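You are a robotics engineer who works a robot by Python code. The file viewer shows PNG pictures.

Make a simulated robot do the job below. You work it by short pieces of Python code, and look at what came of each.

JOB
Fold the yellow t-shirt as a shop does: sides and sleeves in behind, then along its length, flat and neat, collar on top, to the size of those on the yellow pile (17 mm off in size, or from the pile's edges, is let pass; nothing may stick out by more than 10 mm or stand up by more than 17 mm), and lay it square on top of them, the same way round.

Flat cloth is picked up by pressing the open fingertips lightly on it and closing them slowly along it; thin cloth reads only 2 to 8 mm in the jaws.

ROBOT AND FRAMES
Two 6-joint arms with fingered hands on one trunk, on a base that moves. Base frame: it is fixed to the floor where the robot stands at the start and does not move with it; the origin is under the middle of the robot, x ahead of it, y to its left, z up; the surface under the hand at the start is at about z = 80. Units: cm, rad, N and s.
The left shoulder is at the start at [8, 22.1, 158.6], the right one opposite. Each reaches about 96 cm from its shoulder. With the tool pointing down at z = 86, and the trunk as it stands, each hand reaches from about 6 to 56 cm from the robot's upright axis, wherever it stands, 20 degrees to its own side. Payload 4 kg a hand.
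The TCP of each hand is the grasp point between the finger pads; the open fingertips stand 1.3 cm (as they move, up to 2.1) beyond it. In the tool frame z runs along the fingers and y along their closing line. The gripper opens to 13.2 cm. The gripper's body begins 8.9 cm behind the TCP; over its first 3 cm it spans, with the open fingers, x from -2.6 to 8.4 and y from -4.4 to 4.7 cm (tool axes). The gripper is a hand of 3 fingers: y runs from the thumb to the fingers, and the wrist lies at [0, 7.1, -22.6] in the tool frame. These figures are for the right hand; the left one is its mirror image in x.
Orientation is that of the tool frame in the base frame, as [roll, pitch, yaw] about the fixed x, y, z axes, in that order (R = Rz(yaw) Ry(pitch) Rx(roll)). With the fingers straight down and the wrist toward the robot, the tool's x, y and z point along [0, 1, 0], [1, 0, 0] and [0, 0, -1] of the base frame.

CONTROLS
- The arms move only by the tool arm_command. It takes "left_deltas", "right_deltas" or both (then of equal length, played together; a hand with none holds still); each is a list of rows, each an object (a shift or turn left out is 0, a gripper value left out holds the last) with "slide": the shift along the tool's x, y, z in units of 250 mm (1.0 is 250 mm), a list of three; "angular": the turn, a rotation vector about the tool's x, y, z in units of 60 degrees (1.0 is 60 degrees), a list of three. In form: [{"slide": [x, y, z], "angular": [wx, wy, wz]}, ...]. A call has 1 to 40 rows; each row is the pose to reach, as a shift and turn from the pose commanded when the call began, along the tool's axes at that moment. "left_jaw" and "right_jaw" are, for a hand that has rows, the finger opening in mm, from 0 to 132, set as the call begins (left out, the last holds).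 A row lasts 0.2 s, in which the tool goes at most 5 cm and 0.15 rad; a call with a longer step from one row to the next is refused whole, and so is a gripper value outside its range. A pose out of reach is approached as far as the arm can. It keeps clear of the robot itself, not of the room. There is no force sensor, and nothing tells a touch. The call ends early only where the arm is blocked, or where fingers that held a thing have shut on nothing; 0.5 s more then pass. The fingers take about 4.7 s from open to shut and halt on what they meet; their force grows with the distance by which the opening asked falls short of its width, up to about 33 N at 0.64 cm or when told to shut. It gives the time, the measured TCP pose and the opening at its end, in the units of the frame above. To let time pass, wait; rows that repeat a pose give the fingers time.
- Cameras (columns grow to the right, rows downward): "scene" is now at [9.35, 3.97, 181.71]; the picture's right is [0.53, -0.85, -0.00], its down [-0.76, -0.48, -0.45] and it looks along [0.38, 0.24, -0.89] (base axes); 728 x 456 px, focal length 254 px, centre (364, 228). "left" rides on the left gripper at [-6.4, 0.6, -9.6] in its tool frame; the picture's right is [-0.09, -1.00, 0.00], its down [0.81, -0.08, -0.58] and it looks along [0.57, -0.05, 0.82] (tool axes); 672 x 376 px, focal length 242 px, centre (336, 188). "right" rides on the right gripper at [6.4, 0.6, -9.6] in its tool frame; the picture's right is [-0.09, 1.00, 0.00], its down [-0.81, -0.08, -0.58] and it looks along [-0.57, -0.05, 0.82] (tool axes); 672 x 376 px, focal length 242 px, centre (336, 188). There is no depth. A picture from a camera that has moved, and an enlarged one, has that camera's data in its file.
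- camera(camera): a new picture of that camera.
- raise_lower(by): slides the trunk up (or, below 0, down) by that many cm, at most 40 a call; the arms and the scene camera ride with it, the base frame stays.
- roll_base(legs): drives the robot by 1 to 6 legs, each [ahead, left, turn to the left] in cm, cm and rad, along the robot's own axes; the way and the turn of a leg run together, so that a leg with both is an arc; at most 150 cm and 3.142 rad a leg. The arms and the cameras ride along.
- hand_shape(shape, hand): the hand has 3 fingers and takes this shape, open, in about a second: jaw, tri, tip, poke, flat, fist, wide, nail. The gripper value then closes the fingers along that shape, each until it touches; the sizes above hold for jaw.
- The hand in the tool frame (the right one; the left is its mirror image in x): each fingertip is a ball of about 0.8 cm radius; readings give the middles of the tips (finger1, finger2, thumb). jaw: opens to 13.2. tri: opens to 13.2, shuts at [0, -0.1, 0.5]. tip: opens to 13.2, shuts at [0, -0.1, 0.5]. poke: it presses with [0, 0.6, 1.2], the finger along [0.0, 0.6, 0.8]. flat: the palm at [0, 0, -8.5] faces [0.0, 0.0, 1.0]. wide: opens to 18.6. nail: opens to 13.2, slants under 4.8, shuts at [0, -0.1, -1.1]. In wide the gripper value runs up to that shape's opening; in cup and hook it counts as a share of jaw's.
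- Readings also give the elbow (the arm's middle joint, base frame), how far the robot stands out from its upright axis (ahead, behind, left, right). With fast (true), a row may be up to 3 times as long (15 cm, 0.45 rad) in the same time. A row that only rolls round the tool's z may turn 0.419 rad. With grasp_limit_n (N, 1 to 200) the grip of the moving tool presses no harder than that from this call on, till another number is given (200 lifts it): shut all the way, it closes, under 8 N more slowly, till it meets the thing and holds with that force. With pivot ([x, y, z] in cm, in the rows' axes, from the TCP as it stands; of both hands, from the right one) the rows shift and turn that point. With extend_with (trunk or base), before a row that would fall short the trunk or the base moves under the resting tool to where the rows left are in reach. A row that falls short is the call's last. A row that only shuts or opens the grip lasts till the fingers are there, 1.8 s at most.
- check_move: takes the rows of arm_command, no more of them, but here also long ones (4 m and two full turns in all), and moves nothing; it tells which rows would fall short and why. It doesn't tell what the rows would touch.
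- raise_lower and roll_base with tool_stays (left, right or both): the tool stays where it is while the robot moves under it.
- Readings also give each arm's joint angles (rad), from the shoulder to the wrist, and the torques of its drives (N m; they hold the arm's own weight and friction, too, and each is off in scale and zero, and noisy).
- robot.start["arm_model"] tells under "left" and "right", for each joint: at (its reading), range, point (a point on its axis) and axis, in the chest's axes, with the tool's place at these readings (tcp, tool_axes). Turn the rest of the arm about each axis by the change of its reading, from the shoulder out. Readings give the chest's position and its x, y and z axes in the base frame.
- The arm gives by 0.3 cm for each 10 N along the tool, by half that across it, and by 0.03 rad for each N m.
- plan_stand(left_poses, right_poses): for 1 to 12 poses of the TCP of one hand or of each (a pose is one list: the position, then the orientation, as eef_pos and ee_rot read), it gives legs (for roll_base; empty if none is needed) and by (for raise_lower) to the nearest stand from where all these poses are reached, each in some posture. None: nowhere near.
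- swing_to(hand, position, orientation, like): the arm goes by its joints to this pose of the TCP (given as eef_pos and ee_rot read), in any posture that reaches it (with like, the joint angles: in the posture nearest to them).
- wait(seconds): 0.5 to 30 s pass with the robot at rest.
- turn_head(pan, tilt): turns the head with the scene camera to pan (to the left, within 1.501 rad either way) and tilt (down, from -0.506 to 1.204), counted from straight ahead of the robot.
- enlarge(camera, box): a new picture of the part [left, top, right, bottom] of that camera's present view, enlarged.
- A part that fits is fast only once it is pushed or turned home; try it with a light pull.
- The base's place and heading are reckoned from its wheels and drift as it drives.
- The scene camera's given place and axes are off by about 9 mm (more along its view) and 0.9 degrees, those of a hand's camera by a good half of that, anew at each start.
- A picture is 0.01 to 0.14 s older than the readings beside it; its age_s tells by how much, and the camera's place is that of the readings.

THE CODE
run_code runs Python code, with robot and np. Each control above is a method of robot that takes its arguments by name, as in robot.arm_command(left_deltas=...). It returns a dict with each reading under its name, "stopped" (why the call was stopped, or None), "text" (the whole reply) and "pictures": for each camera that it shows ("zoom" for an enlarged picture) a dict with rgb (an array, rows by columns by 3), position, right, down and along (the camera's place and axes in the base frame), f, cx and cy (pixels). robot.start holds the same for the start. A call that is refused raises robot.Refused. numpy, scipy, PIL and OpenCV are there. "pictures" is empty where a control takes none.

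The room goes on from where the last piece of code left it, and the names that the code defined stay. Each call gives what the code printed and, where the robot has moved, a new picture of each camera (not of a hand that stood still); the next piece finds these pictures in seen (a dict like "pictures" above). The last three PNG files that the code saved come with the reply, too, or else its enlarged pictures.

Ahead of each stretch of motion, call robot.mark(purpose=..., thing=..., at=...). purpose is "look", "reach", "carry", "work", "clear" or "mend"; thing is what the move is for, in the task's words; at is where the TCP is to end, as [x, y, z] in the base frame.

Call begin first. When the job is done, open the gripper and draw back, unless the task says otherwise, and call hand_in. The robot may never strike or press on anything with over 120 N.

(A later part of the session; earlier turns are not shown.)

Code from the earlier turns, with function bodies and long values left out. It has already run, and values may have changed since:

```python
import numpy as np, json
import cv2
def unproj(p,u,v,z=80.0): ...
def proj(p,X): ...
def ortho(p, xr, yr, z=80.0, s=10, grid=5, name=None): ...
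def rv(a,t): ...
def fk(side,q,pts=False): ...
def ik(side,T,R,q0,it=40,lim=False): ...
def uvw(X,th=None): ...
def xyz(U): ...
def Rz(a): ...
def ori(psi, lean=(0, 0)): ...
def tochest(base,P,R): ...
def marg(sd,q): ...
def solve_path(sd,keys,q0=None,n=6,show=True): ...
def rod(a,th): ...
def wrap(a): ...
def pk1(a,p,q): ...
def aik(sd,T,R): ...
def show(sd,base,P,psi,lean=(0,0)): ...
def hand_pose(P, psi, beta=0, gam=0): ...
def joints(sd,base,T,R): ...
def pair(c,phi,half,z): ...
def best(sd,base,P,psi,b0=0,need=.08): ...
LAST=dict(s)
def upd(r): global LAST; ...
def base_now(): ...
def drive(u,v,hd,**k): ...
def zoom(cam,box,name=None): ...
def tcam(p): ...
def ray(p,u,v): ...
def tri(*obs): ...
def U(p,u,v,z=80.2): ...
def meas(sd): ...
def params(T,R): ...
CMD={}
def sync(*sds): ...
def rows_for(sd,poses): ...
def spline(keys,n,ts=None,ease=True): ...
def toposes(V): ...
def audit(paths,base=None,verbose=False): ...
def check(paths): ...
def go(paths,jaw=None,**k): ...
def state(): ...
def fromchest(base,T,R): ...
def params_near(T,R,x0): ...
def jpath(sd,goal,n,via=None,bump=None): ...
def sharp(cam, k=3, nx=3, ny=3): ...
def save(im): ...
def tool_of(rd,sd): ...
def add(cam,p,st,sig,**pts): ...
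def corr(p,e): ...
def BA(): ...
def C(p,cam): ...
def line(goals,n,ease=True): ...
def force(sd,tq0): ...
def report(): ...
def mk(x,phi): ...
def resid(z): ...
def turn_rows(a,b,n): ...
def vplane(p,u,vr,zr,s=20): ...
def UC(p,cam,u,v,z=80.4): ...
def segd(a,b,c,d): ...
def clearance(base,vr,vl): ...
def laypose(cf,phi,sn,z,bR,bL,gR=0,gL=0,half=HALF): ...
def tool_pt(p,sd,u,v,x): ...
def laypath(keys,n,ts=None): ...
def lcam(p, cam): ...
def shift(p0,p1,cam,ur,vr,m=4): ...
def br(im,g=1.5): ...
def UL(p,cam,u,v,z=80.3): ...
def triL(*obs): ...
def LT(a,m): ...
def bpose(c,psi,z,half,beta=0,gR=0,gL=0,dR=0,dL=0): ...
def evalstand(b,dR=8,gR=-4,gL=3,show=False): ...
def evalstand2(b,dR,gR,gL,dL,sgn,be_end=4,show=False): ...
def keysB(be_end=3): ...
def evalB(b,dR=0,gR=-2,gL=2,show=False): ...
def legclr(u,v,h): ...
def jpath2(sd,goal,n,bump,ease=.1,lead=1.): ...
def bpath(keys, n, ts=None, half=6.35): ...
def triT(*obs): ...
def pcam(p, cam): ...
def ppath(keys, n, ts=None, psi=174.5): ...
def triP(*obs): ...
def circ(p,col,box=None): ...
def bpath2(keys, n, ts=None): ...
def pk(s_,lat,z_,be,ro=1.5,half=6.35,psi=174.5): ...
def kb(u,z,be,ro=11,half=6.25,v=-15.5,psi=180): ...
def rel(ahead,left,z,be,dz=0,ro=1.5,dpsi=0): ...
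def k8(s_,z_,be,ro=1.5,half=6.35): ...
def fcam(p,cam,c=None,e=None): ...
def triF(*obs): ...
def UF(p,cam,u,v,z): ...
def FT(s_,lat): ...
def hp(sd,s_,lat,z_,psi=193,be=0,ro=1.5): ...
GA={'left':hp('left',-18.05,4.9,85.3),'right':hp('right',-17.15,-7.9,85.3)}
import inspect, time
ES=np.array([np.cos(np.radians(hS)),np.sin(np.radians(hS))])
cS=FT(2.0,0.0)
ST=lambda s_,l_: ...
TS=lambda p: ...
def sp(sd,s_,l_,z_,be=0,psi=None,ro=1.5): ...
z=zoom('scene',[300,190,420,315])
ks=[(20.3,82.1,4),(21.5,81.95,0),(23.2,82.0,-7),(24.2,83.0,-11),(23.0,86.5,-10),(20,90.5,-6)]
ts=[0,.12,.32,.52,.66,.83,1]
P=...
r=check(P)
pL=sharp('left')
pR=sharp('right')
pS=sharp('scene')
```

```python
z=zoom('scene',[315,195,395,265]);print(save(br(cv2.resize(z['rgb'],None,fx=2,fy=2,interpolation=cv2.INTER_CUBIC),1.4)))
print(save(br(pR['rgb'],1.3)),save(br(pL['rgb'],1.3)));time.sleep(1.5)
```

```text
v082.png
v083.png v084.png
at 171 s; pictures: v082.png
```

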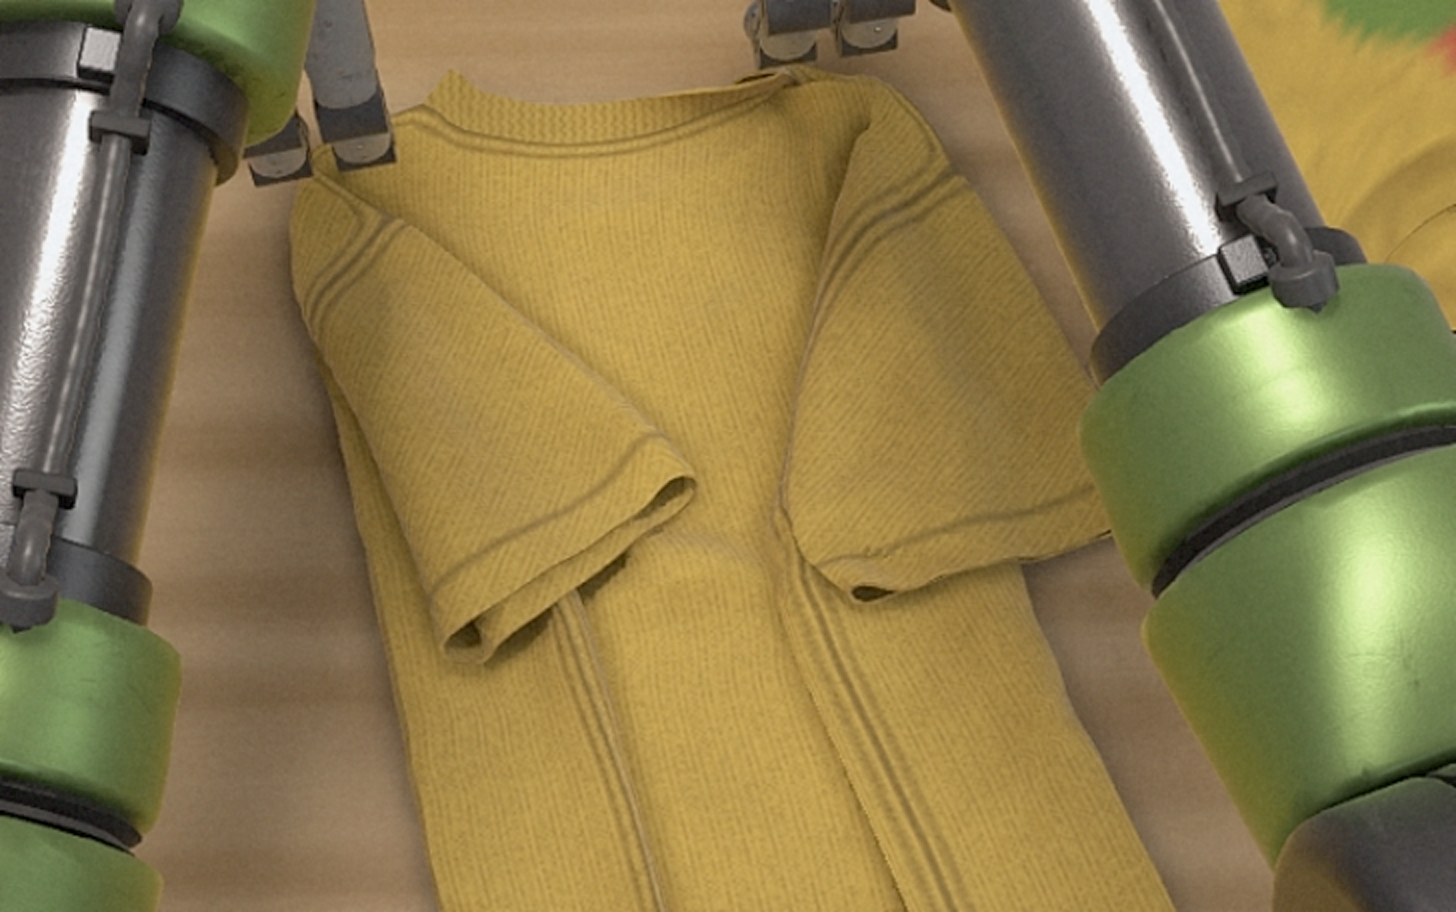

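View /workdir/runs/start0/v083.png

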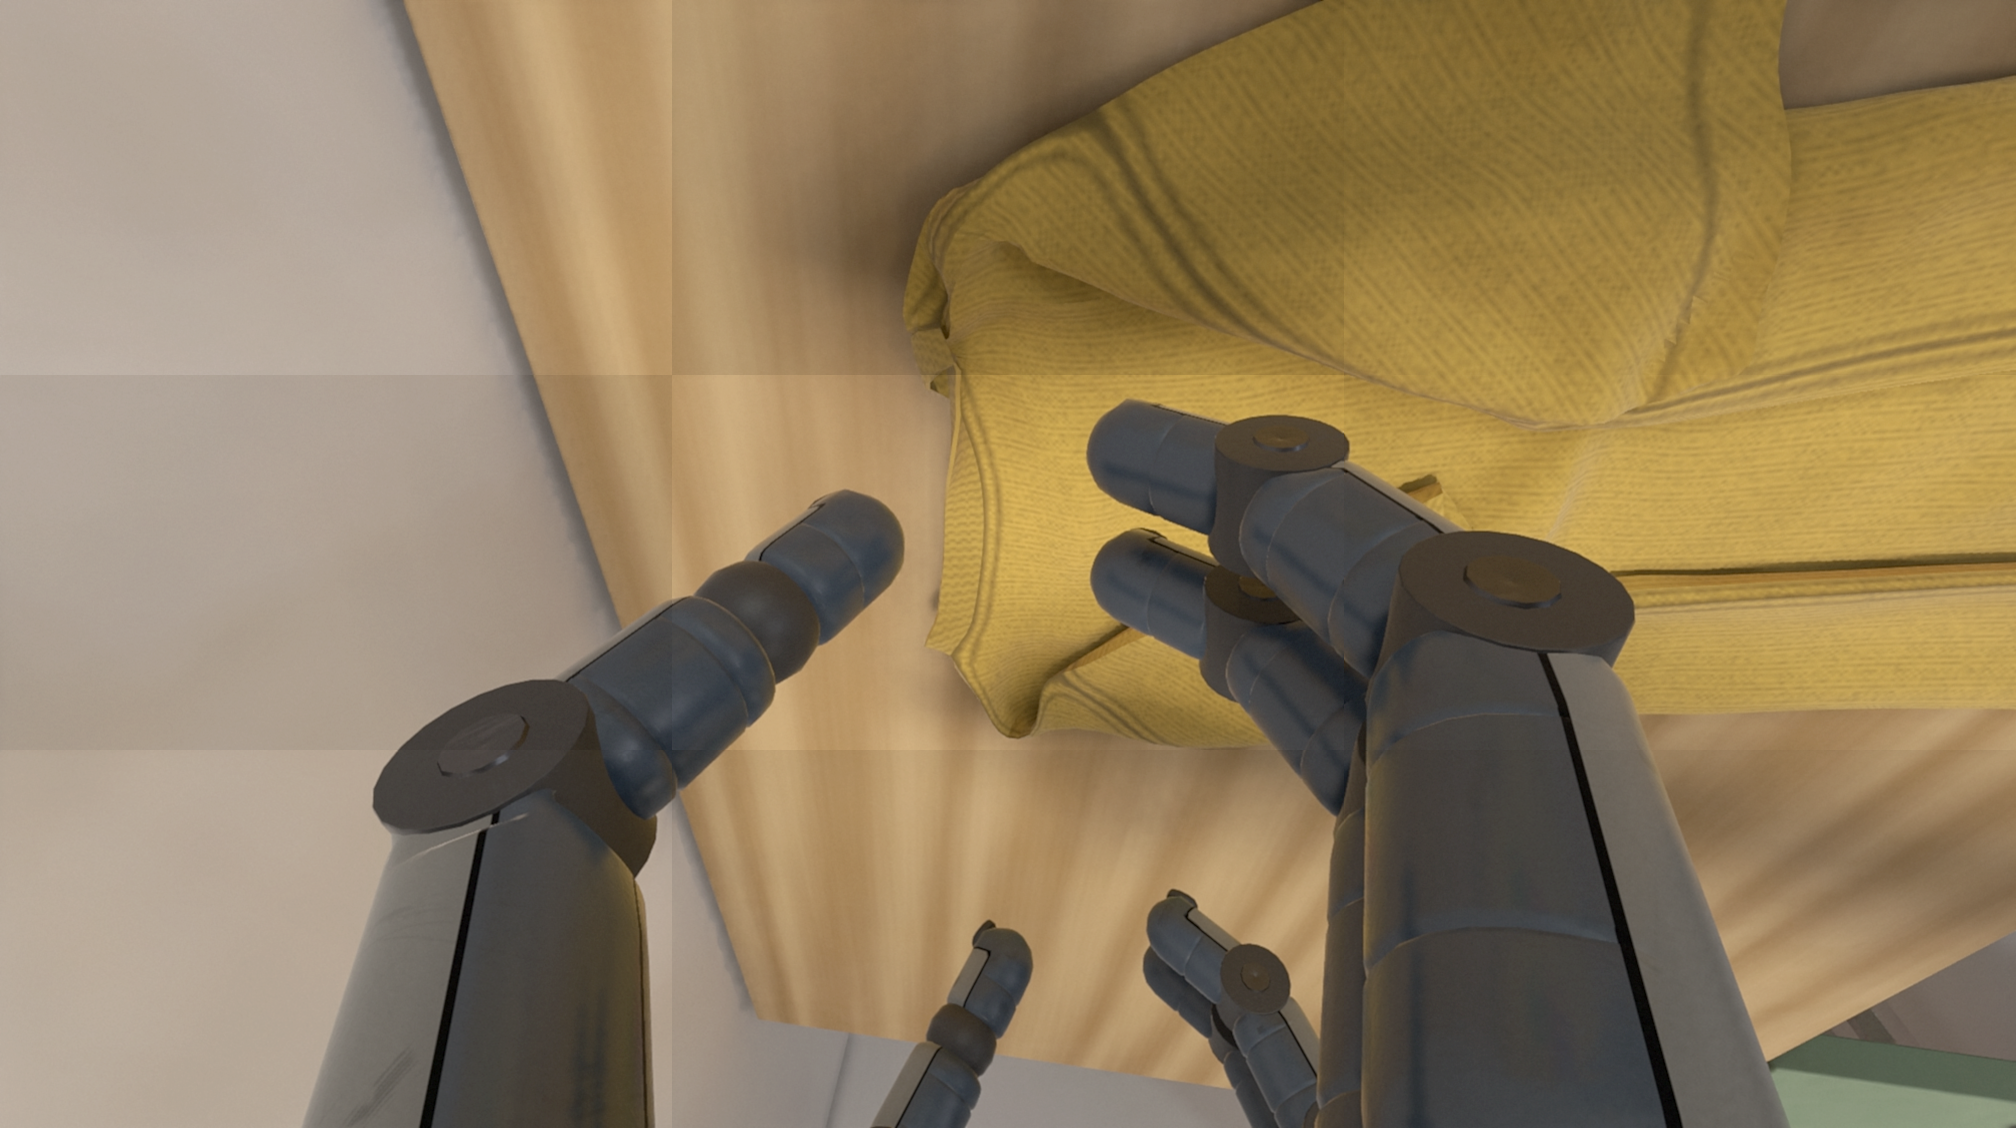

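View /workdir/runs/start0/v084.png

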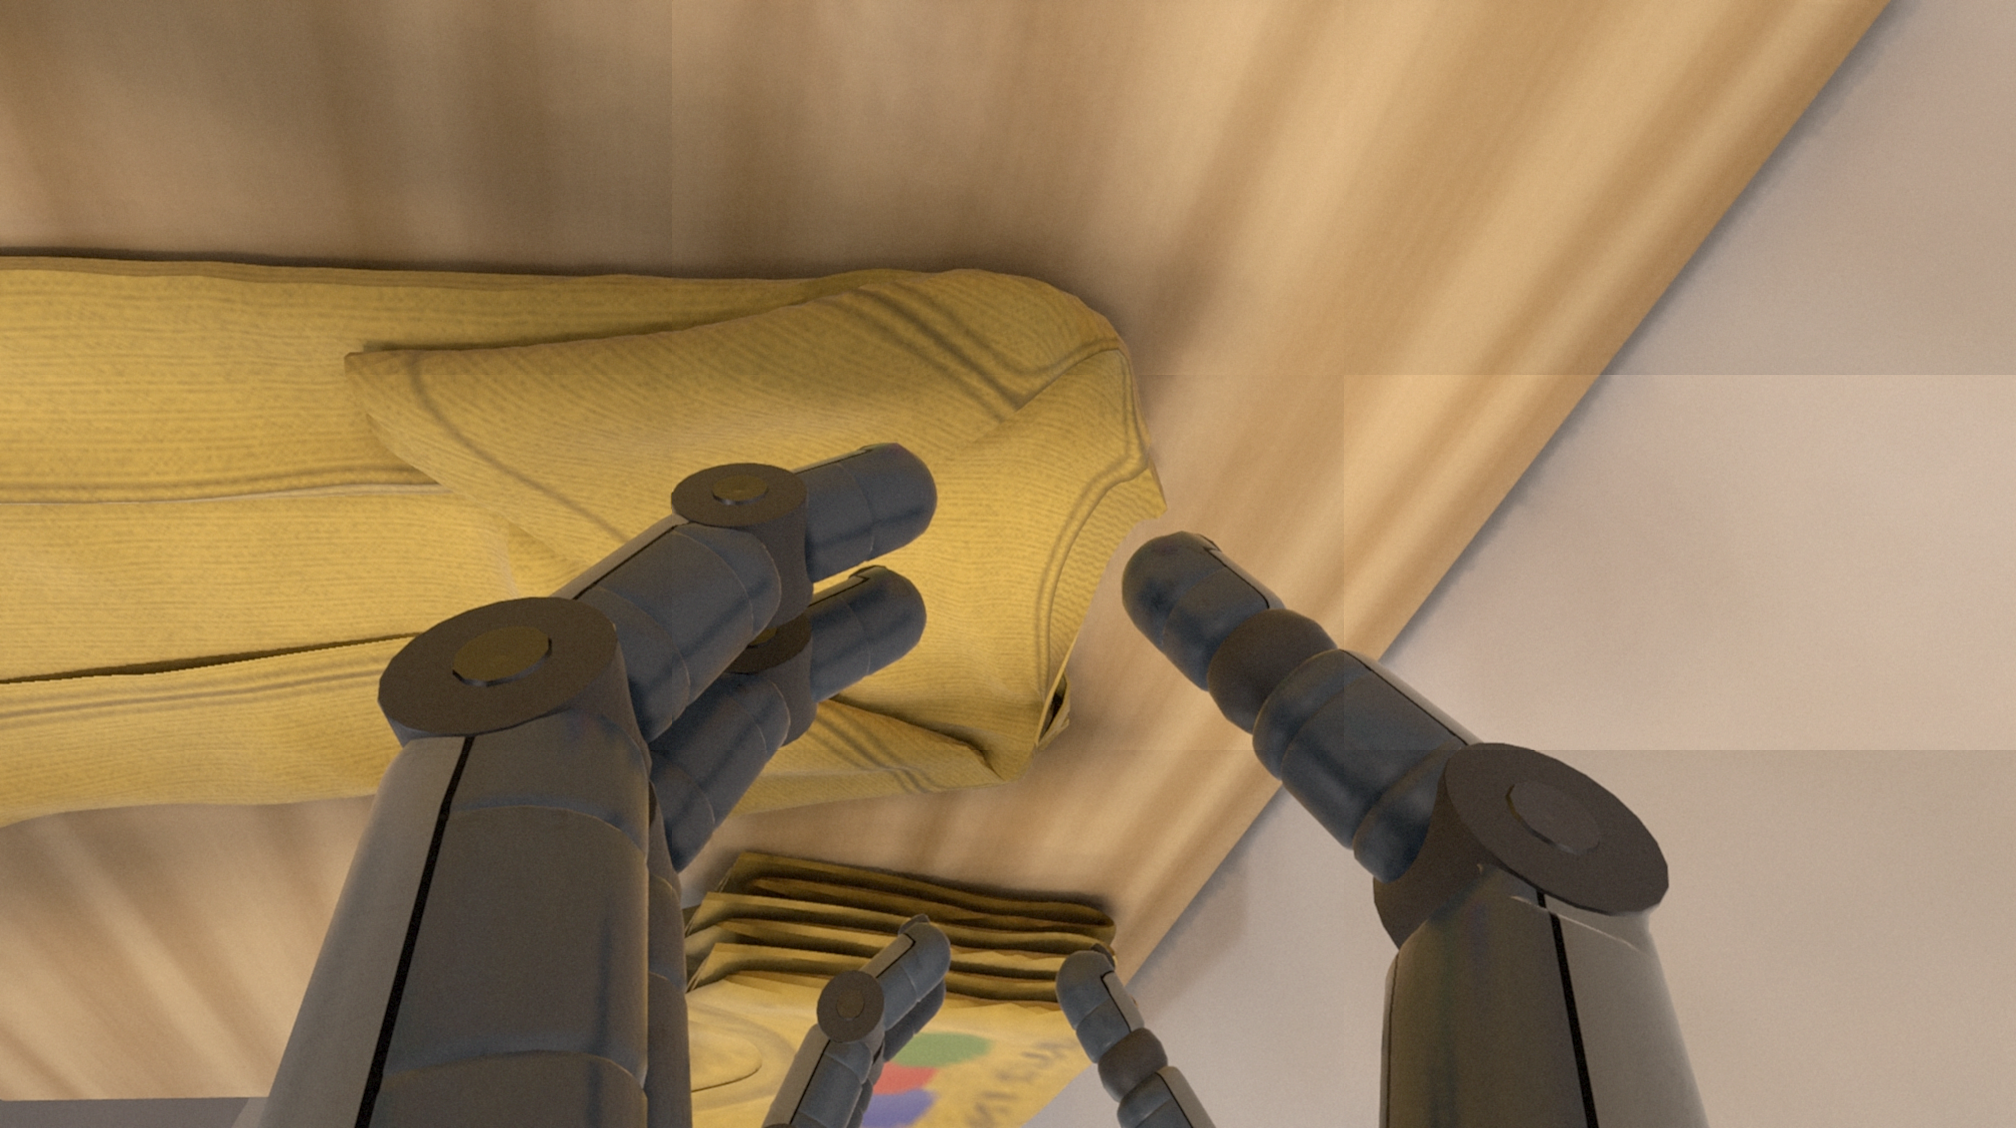

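```python
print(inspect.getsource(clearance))
gR=sp('right',7.8,-10.2,85.3,0,183,0);gL=sp('left',11.3,3.6,87.5,0,135,0)
gL[3]=135-360
P={'right':spline([params(*CMD['right']),sp('right',13,-9.3,89.5,-3,186,0),gR],12),'left':spline([params(*CMD['left']),sp('left',15,6.5,90,-3,160,0),gL],12)}
audit(P);r=check(P)
print([round(float(np.min(clearance(base_now(),a,b))),1) for a,b in zip(P['right'],P['left'])])
```

```text
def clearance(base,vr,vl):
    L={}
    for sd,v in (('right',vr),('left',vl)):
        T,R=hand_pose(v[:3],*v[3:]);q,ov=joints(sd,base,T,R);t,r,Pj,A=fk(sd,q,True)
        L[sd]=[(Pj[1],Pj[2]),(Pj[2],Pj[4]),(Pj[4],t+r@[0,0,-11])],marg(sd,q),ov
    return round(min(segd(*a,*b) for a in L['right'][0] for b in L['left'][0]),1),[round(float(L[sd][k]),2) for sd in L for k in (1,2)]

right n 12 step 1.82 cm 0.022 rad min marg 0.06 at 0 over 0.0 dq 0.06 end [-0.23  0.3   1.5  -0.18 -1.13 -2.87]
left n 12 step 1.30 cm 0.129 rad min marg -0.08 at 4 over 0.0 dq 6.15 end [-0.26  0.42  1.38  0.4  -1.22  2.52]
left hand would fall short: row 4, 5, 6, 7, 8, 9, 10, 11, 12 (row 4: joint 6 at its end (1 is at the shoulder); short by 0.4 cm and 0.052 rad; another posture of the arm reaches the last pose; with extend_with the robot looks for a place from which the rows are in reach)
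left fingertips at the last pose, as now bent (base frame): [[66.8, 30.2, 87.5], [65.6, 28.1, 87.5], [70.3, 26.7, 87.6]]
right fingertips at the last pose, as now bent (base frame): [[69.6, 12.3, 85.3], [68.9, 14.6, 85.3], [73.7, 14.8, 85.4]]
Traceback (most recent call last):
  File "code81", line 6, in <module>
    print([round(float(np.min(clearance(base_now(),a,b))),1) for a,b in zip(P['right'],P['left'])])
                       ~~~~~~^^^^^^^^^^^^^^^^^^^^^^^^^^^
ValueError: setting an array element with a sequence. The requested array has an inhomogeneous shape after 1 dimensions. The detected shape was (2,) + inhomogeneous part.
at 171 s; pictures: scene
```

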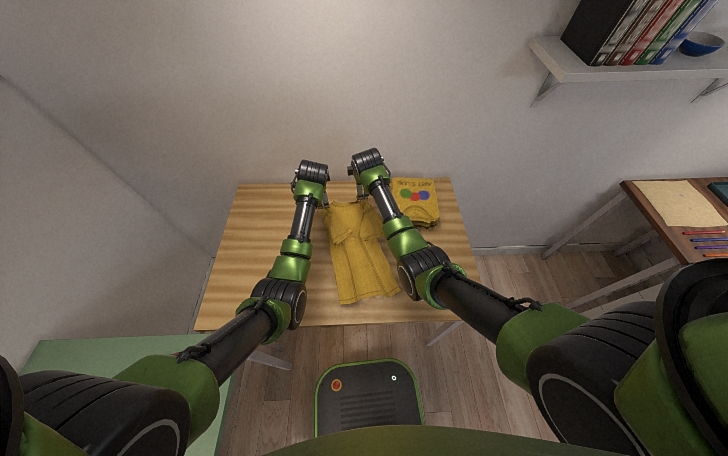

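```python
b=base_now()
for sd,pts in (('left',[(11,2.3),(13,-6.5),(-13,8)]),('right',[(7.8,-10.2),(12,-19),(13,7),(-13,-7)])):
    for pt in pts:
        o=[]
        for psi in range(100,400,20):
            v=sp(sd,*pt,81.3,0,psi,0);q,ov=joints(sd,b,*hand_pose(v[:3],*v[3:]))[:2];o.append('%d:%.1f%s'%(psi,q[-1],'!' if (np.min(marg(sd,q))<0.02 or ov>0) else ''))
        print(sd,pt,' '.join(o))
```

```text
left (11, 2.3) 100:1.8 120:2.2 140:2.6 160:3.0! 180:-2.8 200:-2.3 220:-2.0 240:-1.6 260:-1.3 280:-1.0 300:-0.6! 320:-0.4! 340:-0.1! 360:0.2! 380:0.5!
left (13, -6.5) 100:1.8 120:2.2 140:2.7 160:-3.1! 180:-2.6 200:-2.1 220:-1.7 240:-1.3! 260:-1.1! 280:-0.9! 300:-0.6! 320:-0.3! 340:0.0! 360:0.3! 380:0.6!
left (-13, 8) 100:2.1 120:2.4 140:2.8 160:-3.0 180:-2.5 200:-2.2 220:-1.9 240:-1.6 260:-1.3! 280:-1.0! 300:-0.7! 320:-0.3! 340:0.1! 360:0.6! 380:0.9!
right (7.8, -10.2) 100:-1.4 120:-1.7 140:-2.0 160:-2.4 180:-2.8 200:3.0! 220:2.6 240:2.2 260:1.9 280:1.6 300:1.2 320:0.9 340:0.6 360:0.3 380:-0.1
right (12, -19) 100:-1.4 120:-1.8 140:-2.1 160:-2.5 180:-3.0 200:2.8 220:2.4 240:2.0 260:1.7 280:1.3 300:0.9! 320:0.7! 340:0.4! 360:0.1! 380:-0.2!
right (13, 7) 100:-1.0! 120:-1.2! 140:-1.6 160:-2.0 180:-2.4 200:-2.9 220:2.9 240:2.4 260:2.0 280:1.6 300:1.2! 320:1.0! 340:0.8! 360:0.5! 380:0.2!
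right (-13, -7) 100:-1.4 120:-1.7 140:-1.9 160:-2.2 180:-2.6 200:-3.1! 220:2.7 240:2.3 260:2.0 280:1.7 300:1.4 320:1.2! 340:0.9! 360:0.5! 380:0.0!
at 171 s; pictures: none, as the robot has not moved
```

```python
gR=sp('right',7.8,-10.2,84.8,0,183,0);gL=sp('left',6.6,3.9,86.0,-24,212,0)
P={'right':spline([params(*CMD['right']),sp('right',13,-9.3,89.5,-3,186,0),gR],12),'left':spline([params(*CMD['left']),sp('left',12,6.3,90,-15,200,0),gL],12)}
audit(P);r=check(P);assert 'every row' in r['text']
cl=[clearance(base_now(),a,b)[0] for a,b in zip(P['right'],P['left'])];print(cl)
def campos(sd,v):
    T,R=hand_pose(v[:3],*v[3:]);return T+R@np.array([6.4 if sd=='right' else -6.4,.6,-9.6])
print([round(float(np.linalg.norm(campos('right',a)-campos('left',b))),1) for a,b in zip(P['right'],P['left'])])
print(np.linalg.norm(campos('right',params(*CMD['right']))-campos('left',params(*CMD['left']))),np.linalg.norm(campos('right',GA['right'])-campos('left',GA['left'])))
```

```text
right n 12 step 1.82 cm 0.022 rad min marg 0.06 at 0 over 0.0 dq 0.06 end [-0.23  0.3   1.49 -0.18 -1.11 -2.87]
left n 12 step 1.93 cm 0.066 rad min marg 0.28 at 0 over 0.0 dq 0.11 end [-0.63  0.21  1.5  -1.02 -1.24 -1.92]
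every row is in reach
left fingertips at the last pose, as now bent (base frame): [[61.5, 25.3, 85.1], [63.3, 23.7, 85.1], [65.4, 27.6, 87.1]]
right fingertips at the last pose, as now bent (base frame): [[69.6, 12.3, 84.8], [68.9, 14.6, 84.8], [73.7, 14.8, 84.9]]
[np.float64(15.0), np.float64(15.1), np.float64(15.1), np.float64(14.9), np.float64(14.3), np.float64(13.5), np.float64(12.5), np.float64(11.4), np.float64(10.5), np.float64(9.8), np.float64(9.3), np.float64(8.8)]
[27.7, 27.8, 28.0, 28.1, 28.1, 27.9, 27.5, 27.1, 26.6, 26.2, 25.8, 25.5]
27.57074119498381 26.104081725110618
at 171 s; pictures: scene
```

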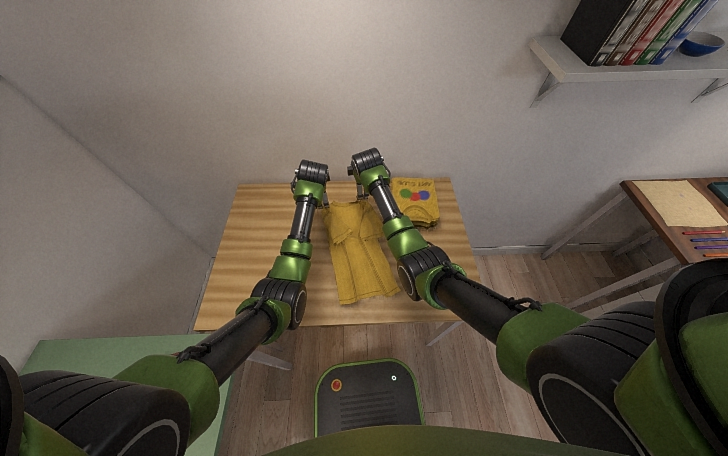

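```python
gL=sp('left',7.5,6.3,88.0,-14,200,3)
P={'right':spline([params(*CMD['right']),sp('right',13,-9.3,89.5,-3,186,0),gR],10),'left':spline([params(*CMD['left']),sp('left',13,7.3,90,-10,195,2),gL],10)}
audit(P);r=check(P);assert 'every row' in r['text']
cl=[float(clearance(base_now(),a,b)[0]) for a,b in zip(P['right'],P['left'])];print(cl);assert min(cl)>12
robot.mark(purpose='mend',thing='yellow t-shirt',at=[float(x) for x in xyz(gR[:3])])
go(P,jaw={'right':32,'left':30})
pL0,pR0=pL,pR
pL=sharp('left');pR=sharp('right')
print(save(np.hstack([ortho(fcam(pL,'left',cS,ES),(-2,26),(-6,14),z=81.5,s=36,grid=2),ortho(fcam(pR,'right',cS,ES),(-2,26),(-16,4),z=80.9,s=36,grid=2)])));time.sleep(1)
```

```text
right n 10 step 2.16 cm 0.026 rad min marg 0.06 at 0 over 0.0 dq 0.07 end [-0.23  0.3   1.49 -0.18 -1.11 -2.87]
left n 10 step 2.06 cm 0.035 rad min marg 0.27 at 0 over 0.0 dq 0.07 end [-0.45  0.17  1.69 -0.6  -1.12 -2.34]
every row is in reach
left fingertips at the last pose, as now bent (base frame): [[61.0, 28.3, 87.4], [62.4, 26.3, 87.5], [65.5, 29.9, 88.7]]
right fingertips at the last pose, as now bent (base frame): [[69.6, 12.3, 84.8], [68.9, 14.6, 84.8], [73.7, 14.8, 84.9]]
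[15.1, 15.5, 15.9, 16.1, 16.2, 16.1, 15.9, 15.7, 15.5, 15.4]
v085.png
at 173 s; pictures: scene, right, left, v085.png
```

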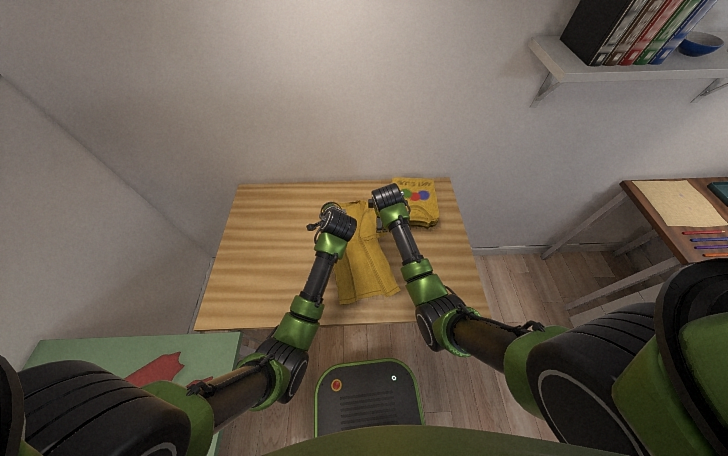

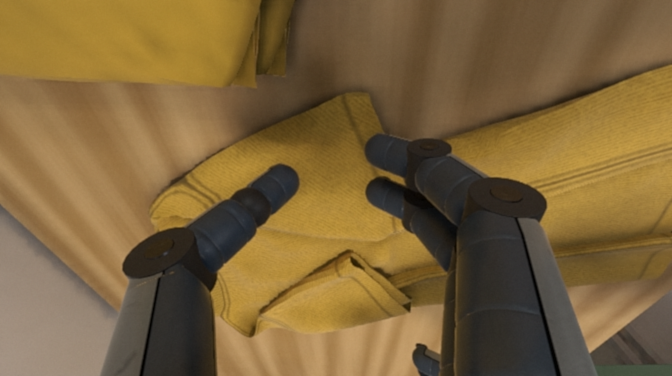

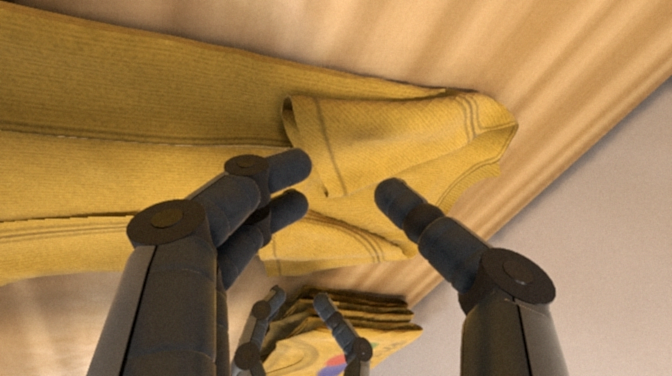

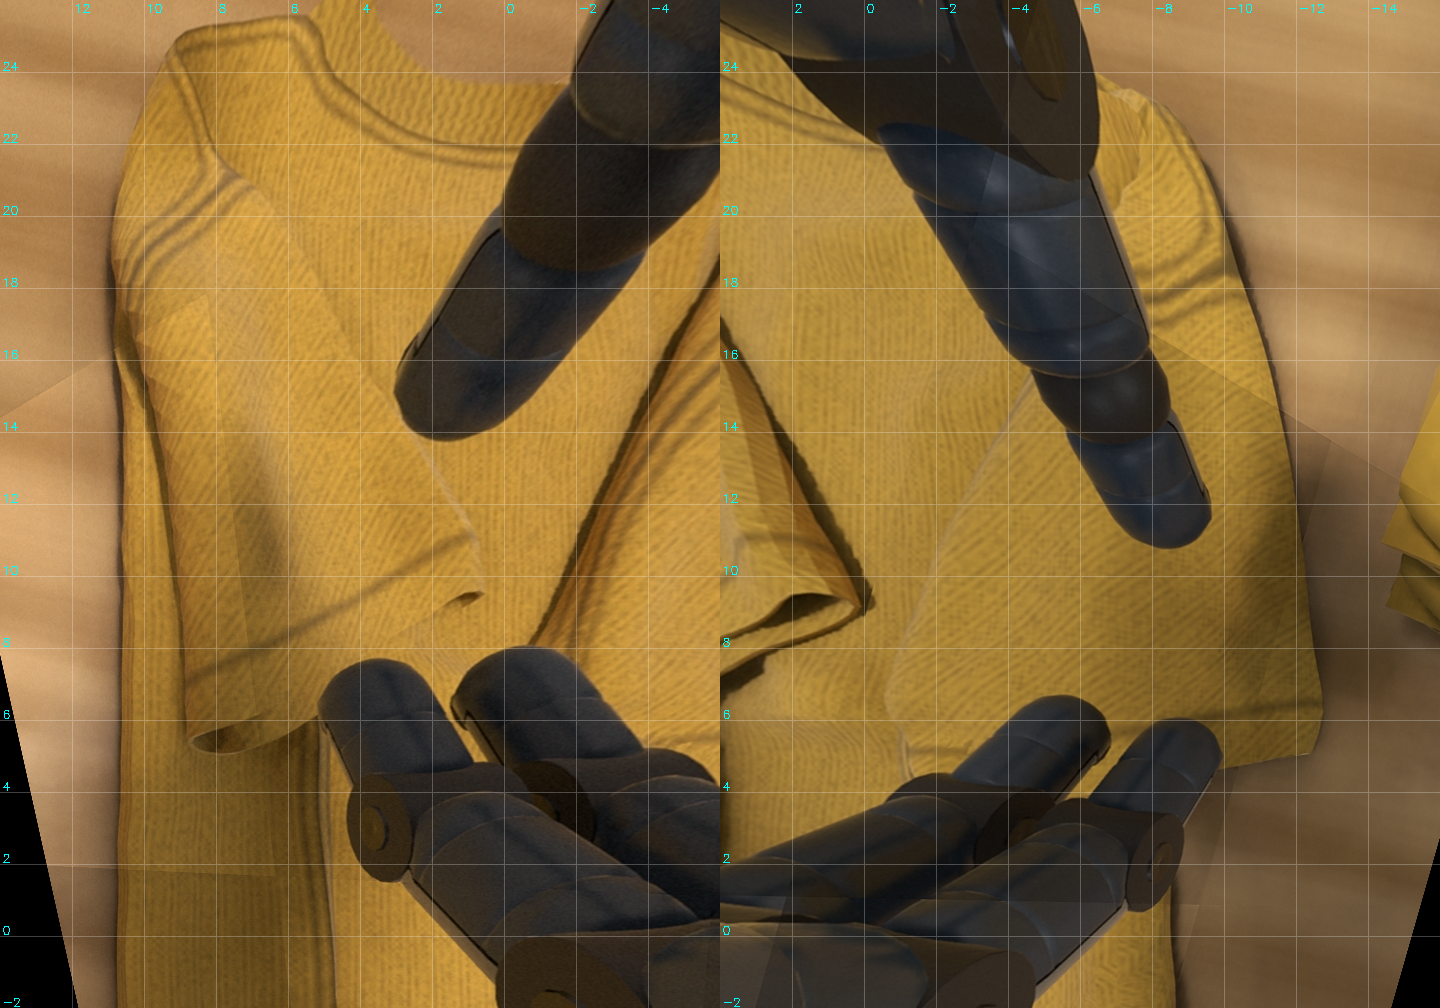

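```python
TQ0={sd:np.array(LAST[sd+'_joint torques']) for sd in ('left','right')}
gR=sp('right',8.0,-10.65,80.98,0,184,0)
P=line({'right':gR},5);audit(P)
robot.mark(purpose='mend',thing='yellow t-shirt',at=[float(x) for x in xyz(gR[:3])])
go(P);report()
pR=sharp('right');print(save(br(pR['rgb'],1.3)[100:900,400:1600]));time.sleep(1)
```

```text
right n 5 step 1.20 cm 0.005 rad min marg 0.12 at 4 over 0.0 dq 0.04 end [-0.22  0.29  1.38 -0.17 -1.   -2.88]
right cmd z 80.98 z 81.01 F 1.7 gap 3.25 [[1.18, 2.41, 0.45], [-1.17, 2.36, 0.5], [-0.05, -2.5, 0.36]] [-0.31, 18.39, -0.03, 4.0, -0.13, 0.39, 0.15]
left cmd z 88.00 z 87.99 F 0.4 gap 3.12 [[-1.14, 2.28, 0.56], [1.11, 2.31, 0.49], [-0.04, -2.52, 0.43]] [0.39, 11.77, -0.22, 6.79, -0.57, 0.89, 0.47]
v086.png
at 175 s; pictures: scene, right, v086.png
```

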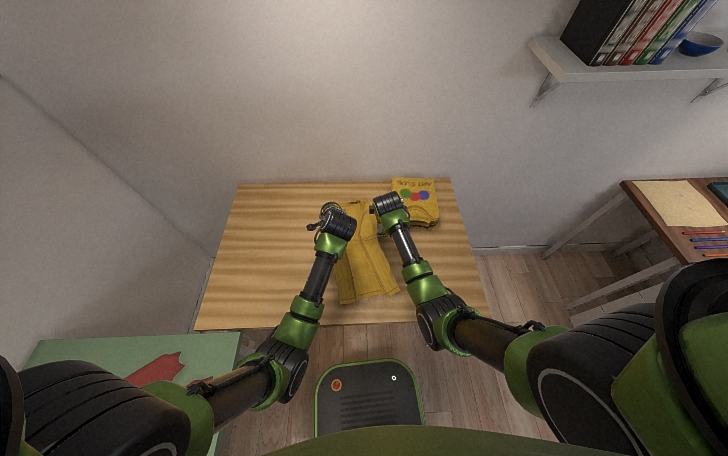

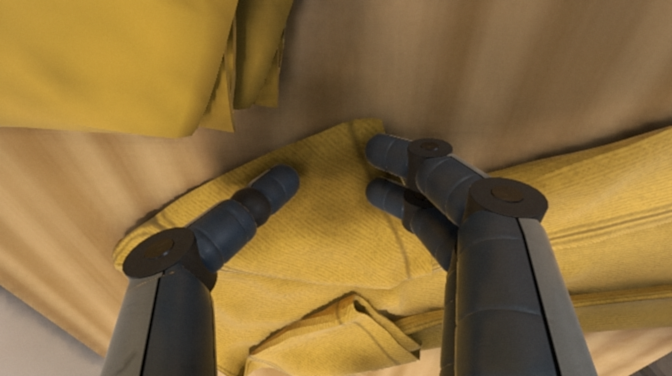

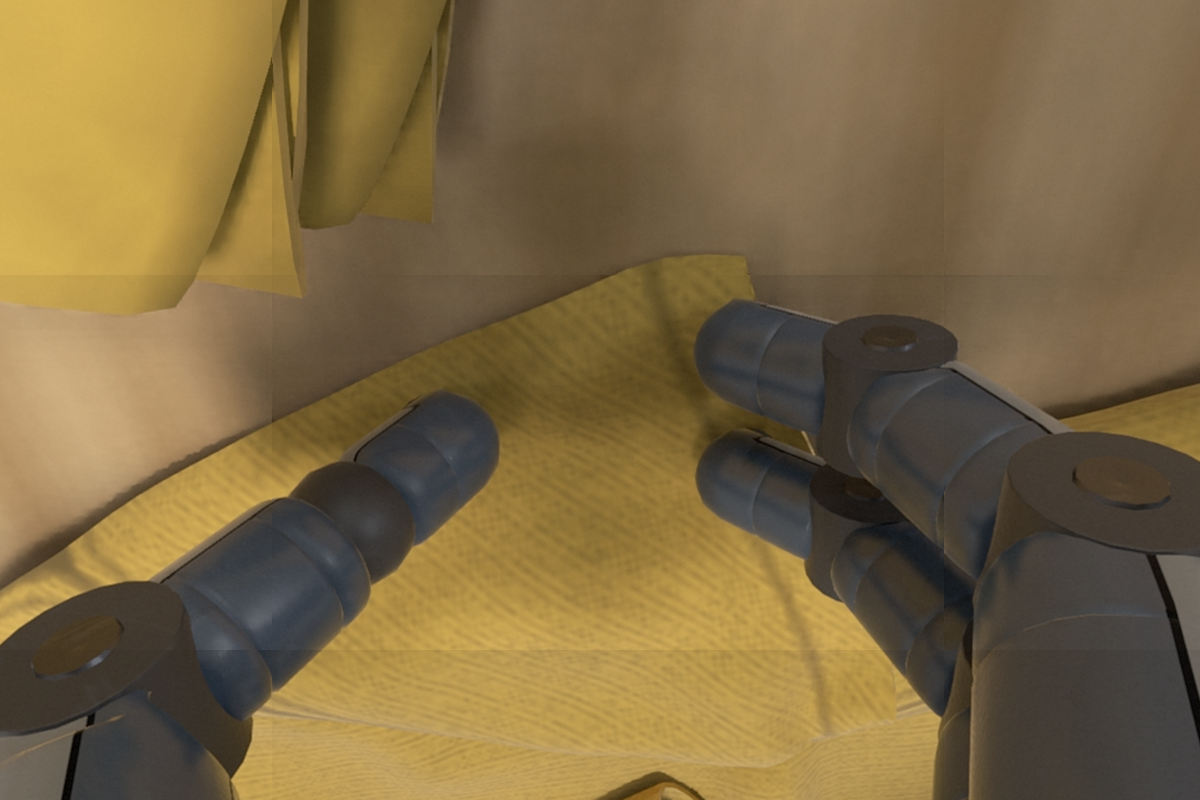

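```python
gR=sp('right',8.0,-10.65,80.88,0,184,0)
go({'right':np.tile(np.array(gR),(8,1))},jaw=0,grasp_limit_n=7);report()
pR1=sharp('right')
g2=sp('right',9.0,-11.3,86.5,0,184,0)
robot.mark(purpose='mend',thing='yellow t-shirt',at=[float(x) for x in xyz(g2[:3])])
go(line({'right':g2},6),grasp_limit_n=20);report()
pR=sharp('right');pL=sharp('left');print(save(np.vstack([br(pR1['rgb'],1.3)[200:800,400:1600],br(pR['rgb'],1.3)[200:900,400:1600],br(pL['rgb'],1.3)[500:1100,400:1600]])));time.sleep(1)
```

```text
right cmd z 80.88 z 81.13 F 4.7 gap 0.0 [[1.19, 0.65, 0.64], [-1.28, 0.57, 0.7], [-0.05, -0.87, 0.6]] [-0.14, 15.84, 0.01, 2.99, 0.07, 0.29, 0.06]
left cmd z 88.00 z 88.01 F 0.4 gap 3.12 [[-1.14, 2.28, 0.56], [1.11, 2.31, 0.49], [-0.04, -2.52, 0.43]] [0.72, 12.1, -0.26, 6.65, -0.57, 0.91, 0.47]
right cmd z 86.50 z 86.45 F -1.2 gap 0.0 [[1.17, 0.58, 0.56], [-1.19, 0.5, 0.65], [-0.01, -0.71, 0.47]] [0.31, 21.04, -0.28, 5.29, -0.01, 0.27, 0.03]
left cmd z 88.00 z 87.99 F 0.5 gap 3.12 [[-1.14, 2.28, 0.56], [1.11, 2.31, 0.49], [-0.04, -2.52, 0.43]] [0.39, 11.53, -0.24, 6.84, -0.57, 0.86, 0.46]
v087.png
at 179 s; pictures: scene, right, v087.png
```

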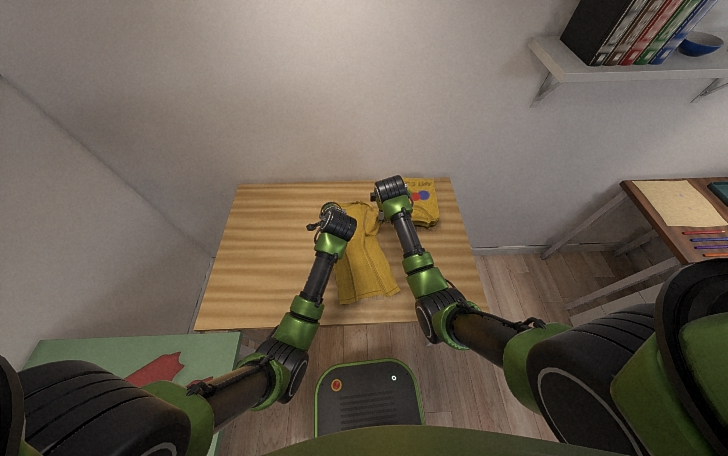

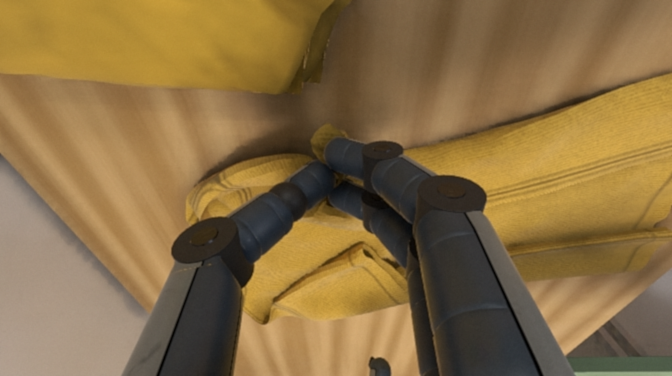

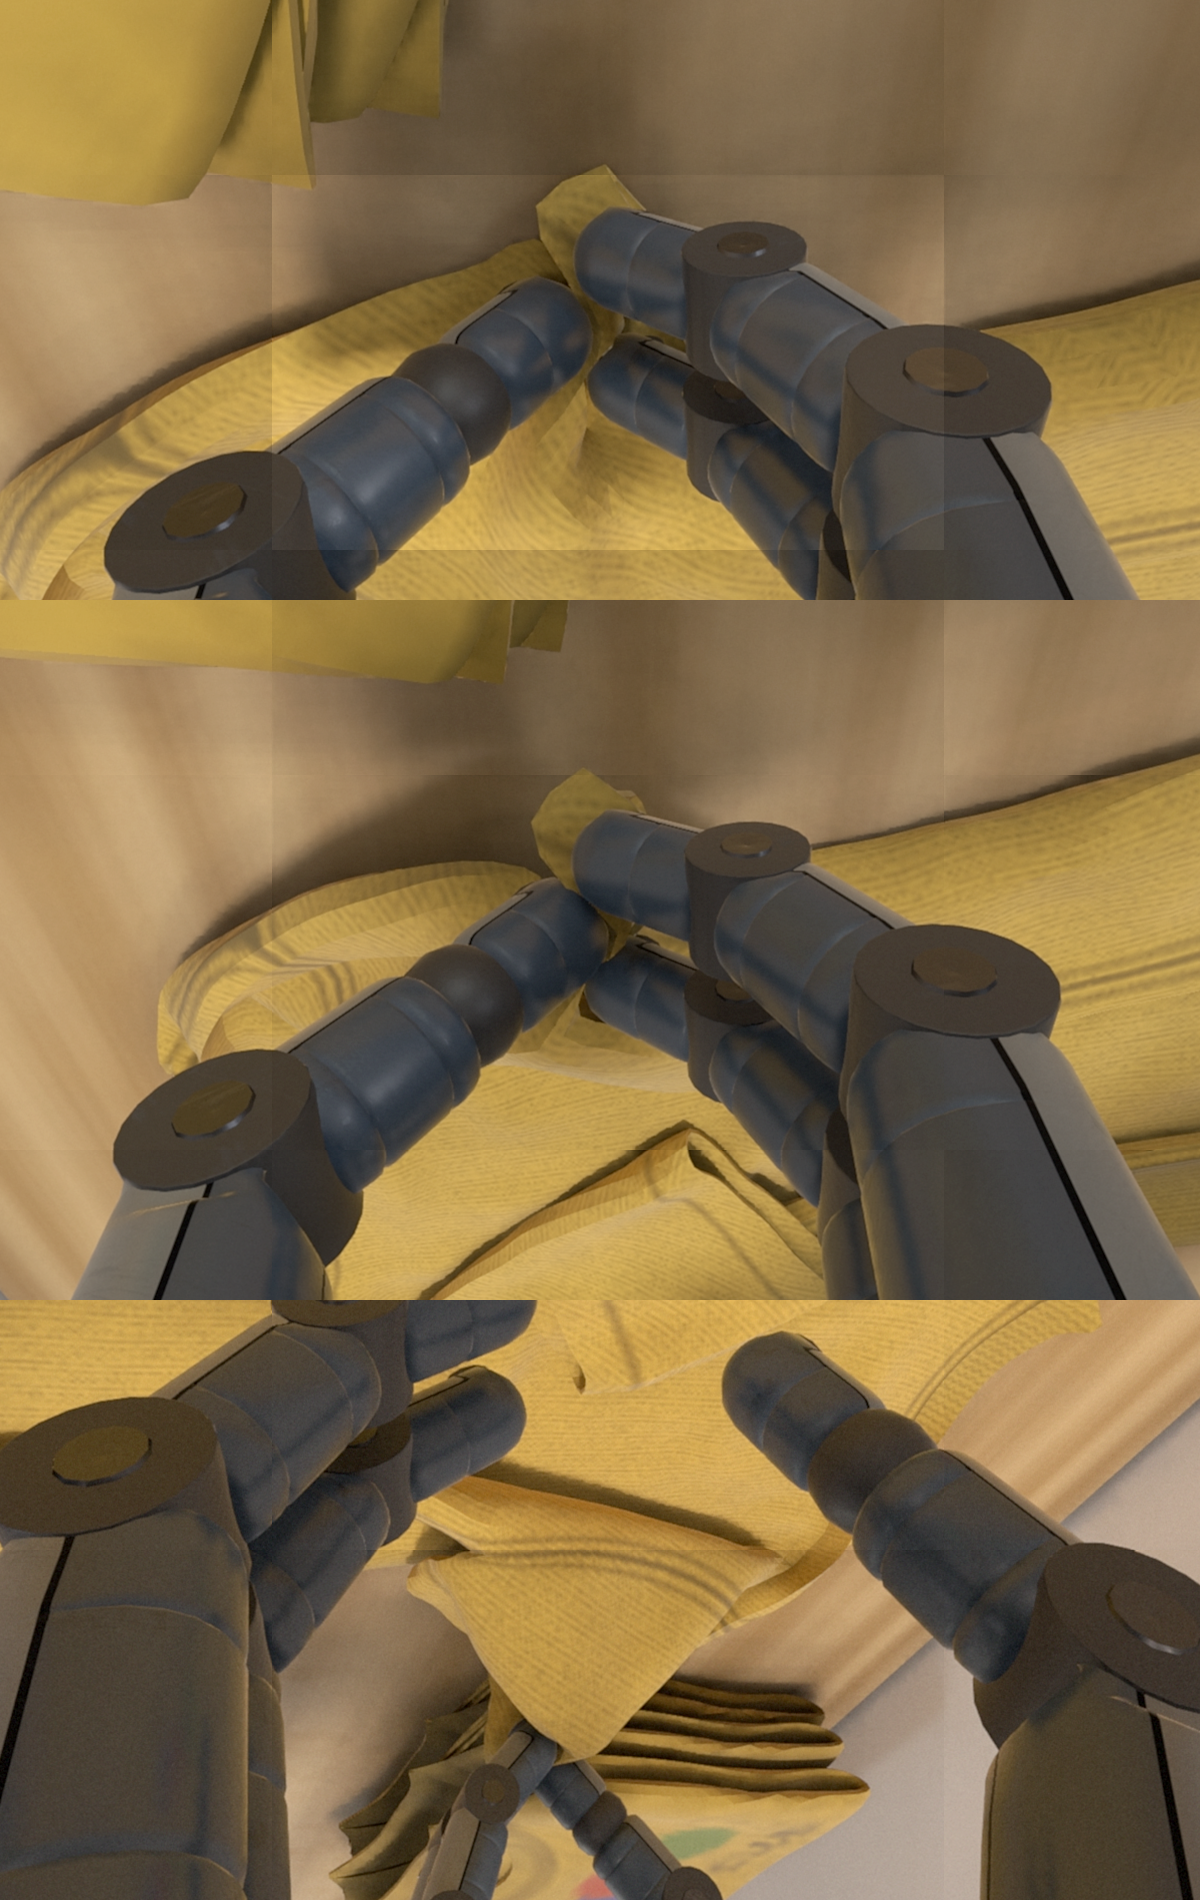

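```python
gR=sp('right',12.0,-16.3,90.2,0,180,8);gL=sp('left',6.8,3.7,85.3,-24,210,3)
P={'right':spline([params(*CMD['right']),sp('right',10.7,-13.5,89.3,0,182,4),gR],9),'left':spline([params(*CMD['left']),sp('left',7.1,5.3,87,-18,204,3),gL],9)}
audit(P);r=check(P);assert 'every row' in r['text']
cl=[float(clearance(base_now(),a,b)[0]) for a,b in zip(P['right'],P['left'])];print(cl);assert min(cl)>12
robot.mark(purpose='mend',thing='yellow t-shirt',at=[float(x) for x in xyz(gL[:3])])
go(P)
pL1=pL;pR1=pR
pL=sharp('left');pR=sharp('right');pS=sharp('scene')
print(save(np.vstack([br(pL['rgb'],1.3)[0:1128,200:1800],br(pR['rgb'],1.3)[300:1128,200:1800]])));time.sleep(1)
```

```text
right n 9 step 1.22 cm 0.028 rad min marg 0.04 at 8 over 0.0 dq 0.03 end [-0.06  0.42  1.46  0.02 -1.17 -2.97]
left n 9 step 0.73 cm 0.045 rad min marg 0.67 at 0 over 0.0 dq 0.08 end [-0.61  0.17  1.53 -0.99 -1.15 -1.91]
every row is in reach
left fingertips at the last pose, as now bent (base frame): [[61.8, 25.3, 84.3], [63.4, 23.6, 84.4], [65.7, 27.5, 86.4]]
right fingertips at the last pose, as now bent (base frame): [[77.7, 9.4, 90.0], [77.2, 11.7, 90.3], [78.6, 10.8, 90.2]]
[16.6, 16.9, 17.2, 17.5, 17.8, 17.9, 17.9, 17.9, 17.8]
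v088.png
at 182 s; pictures: scene, right, left, v088.png
```

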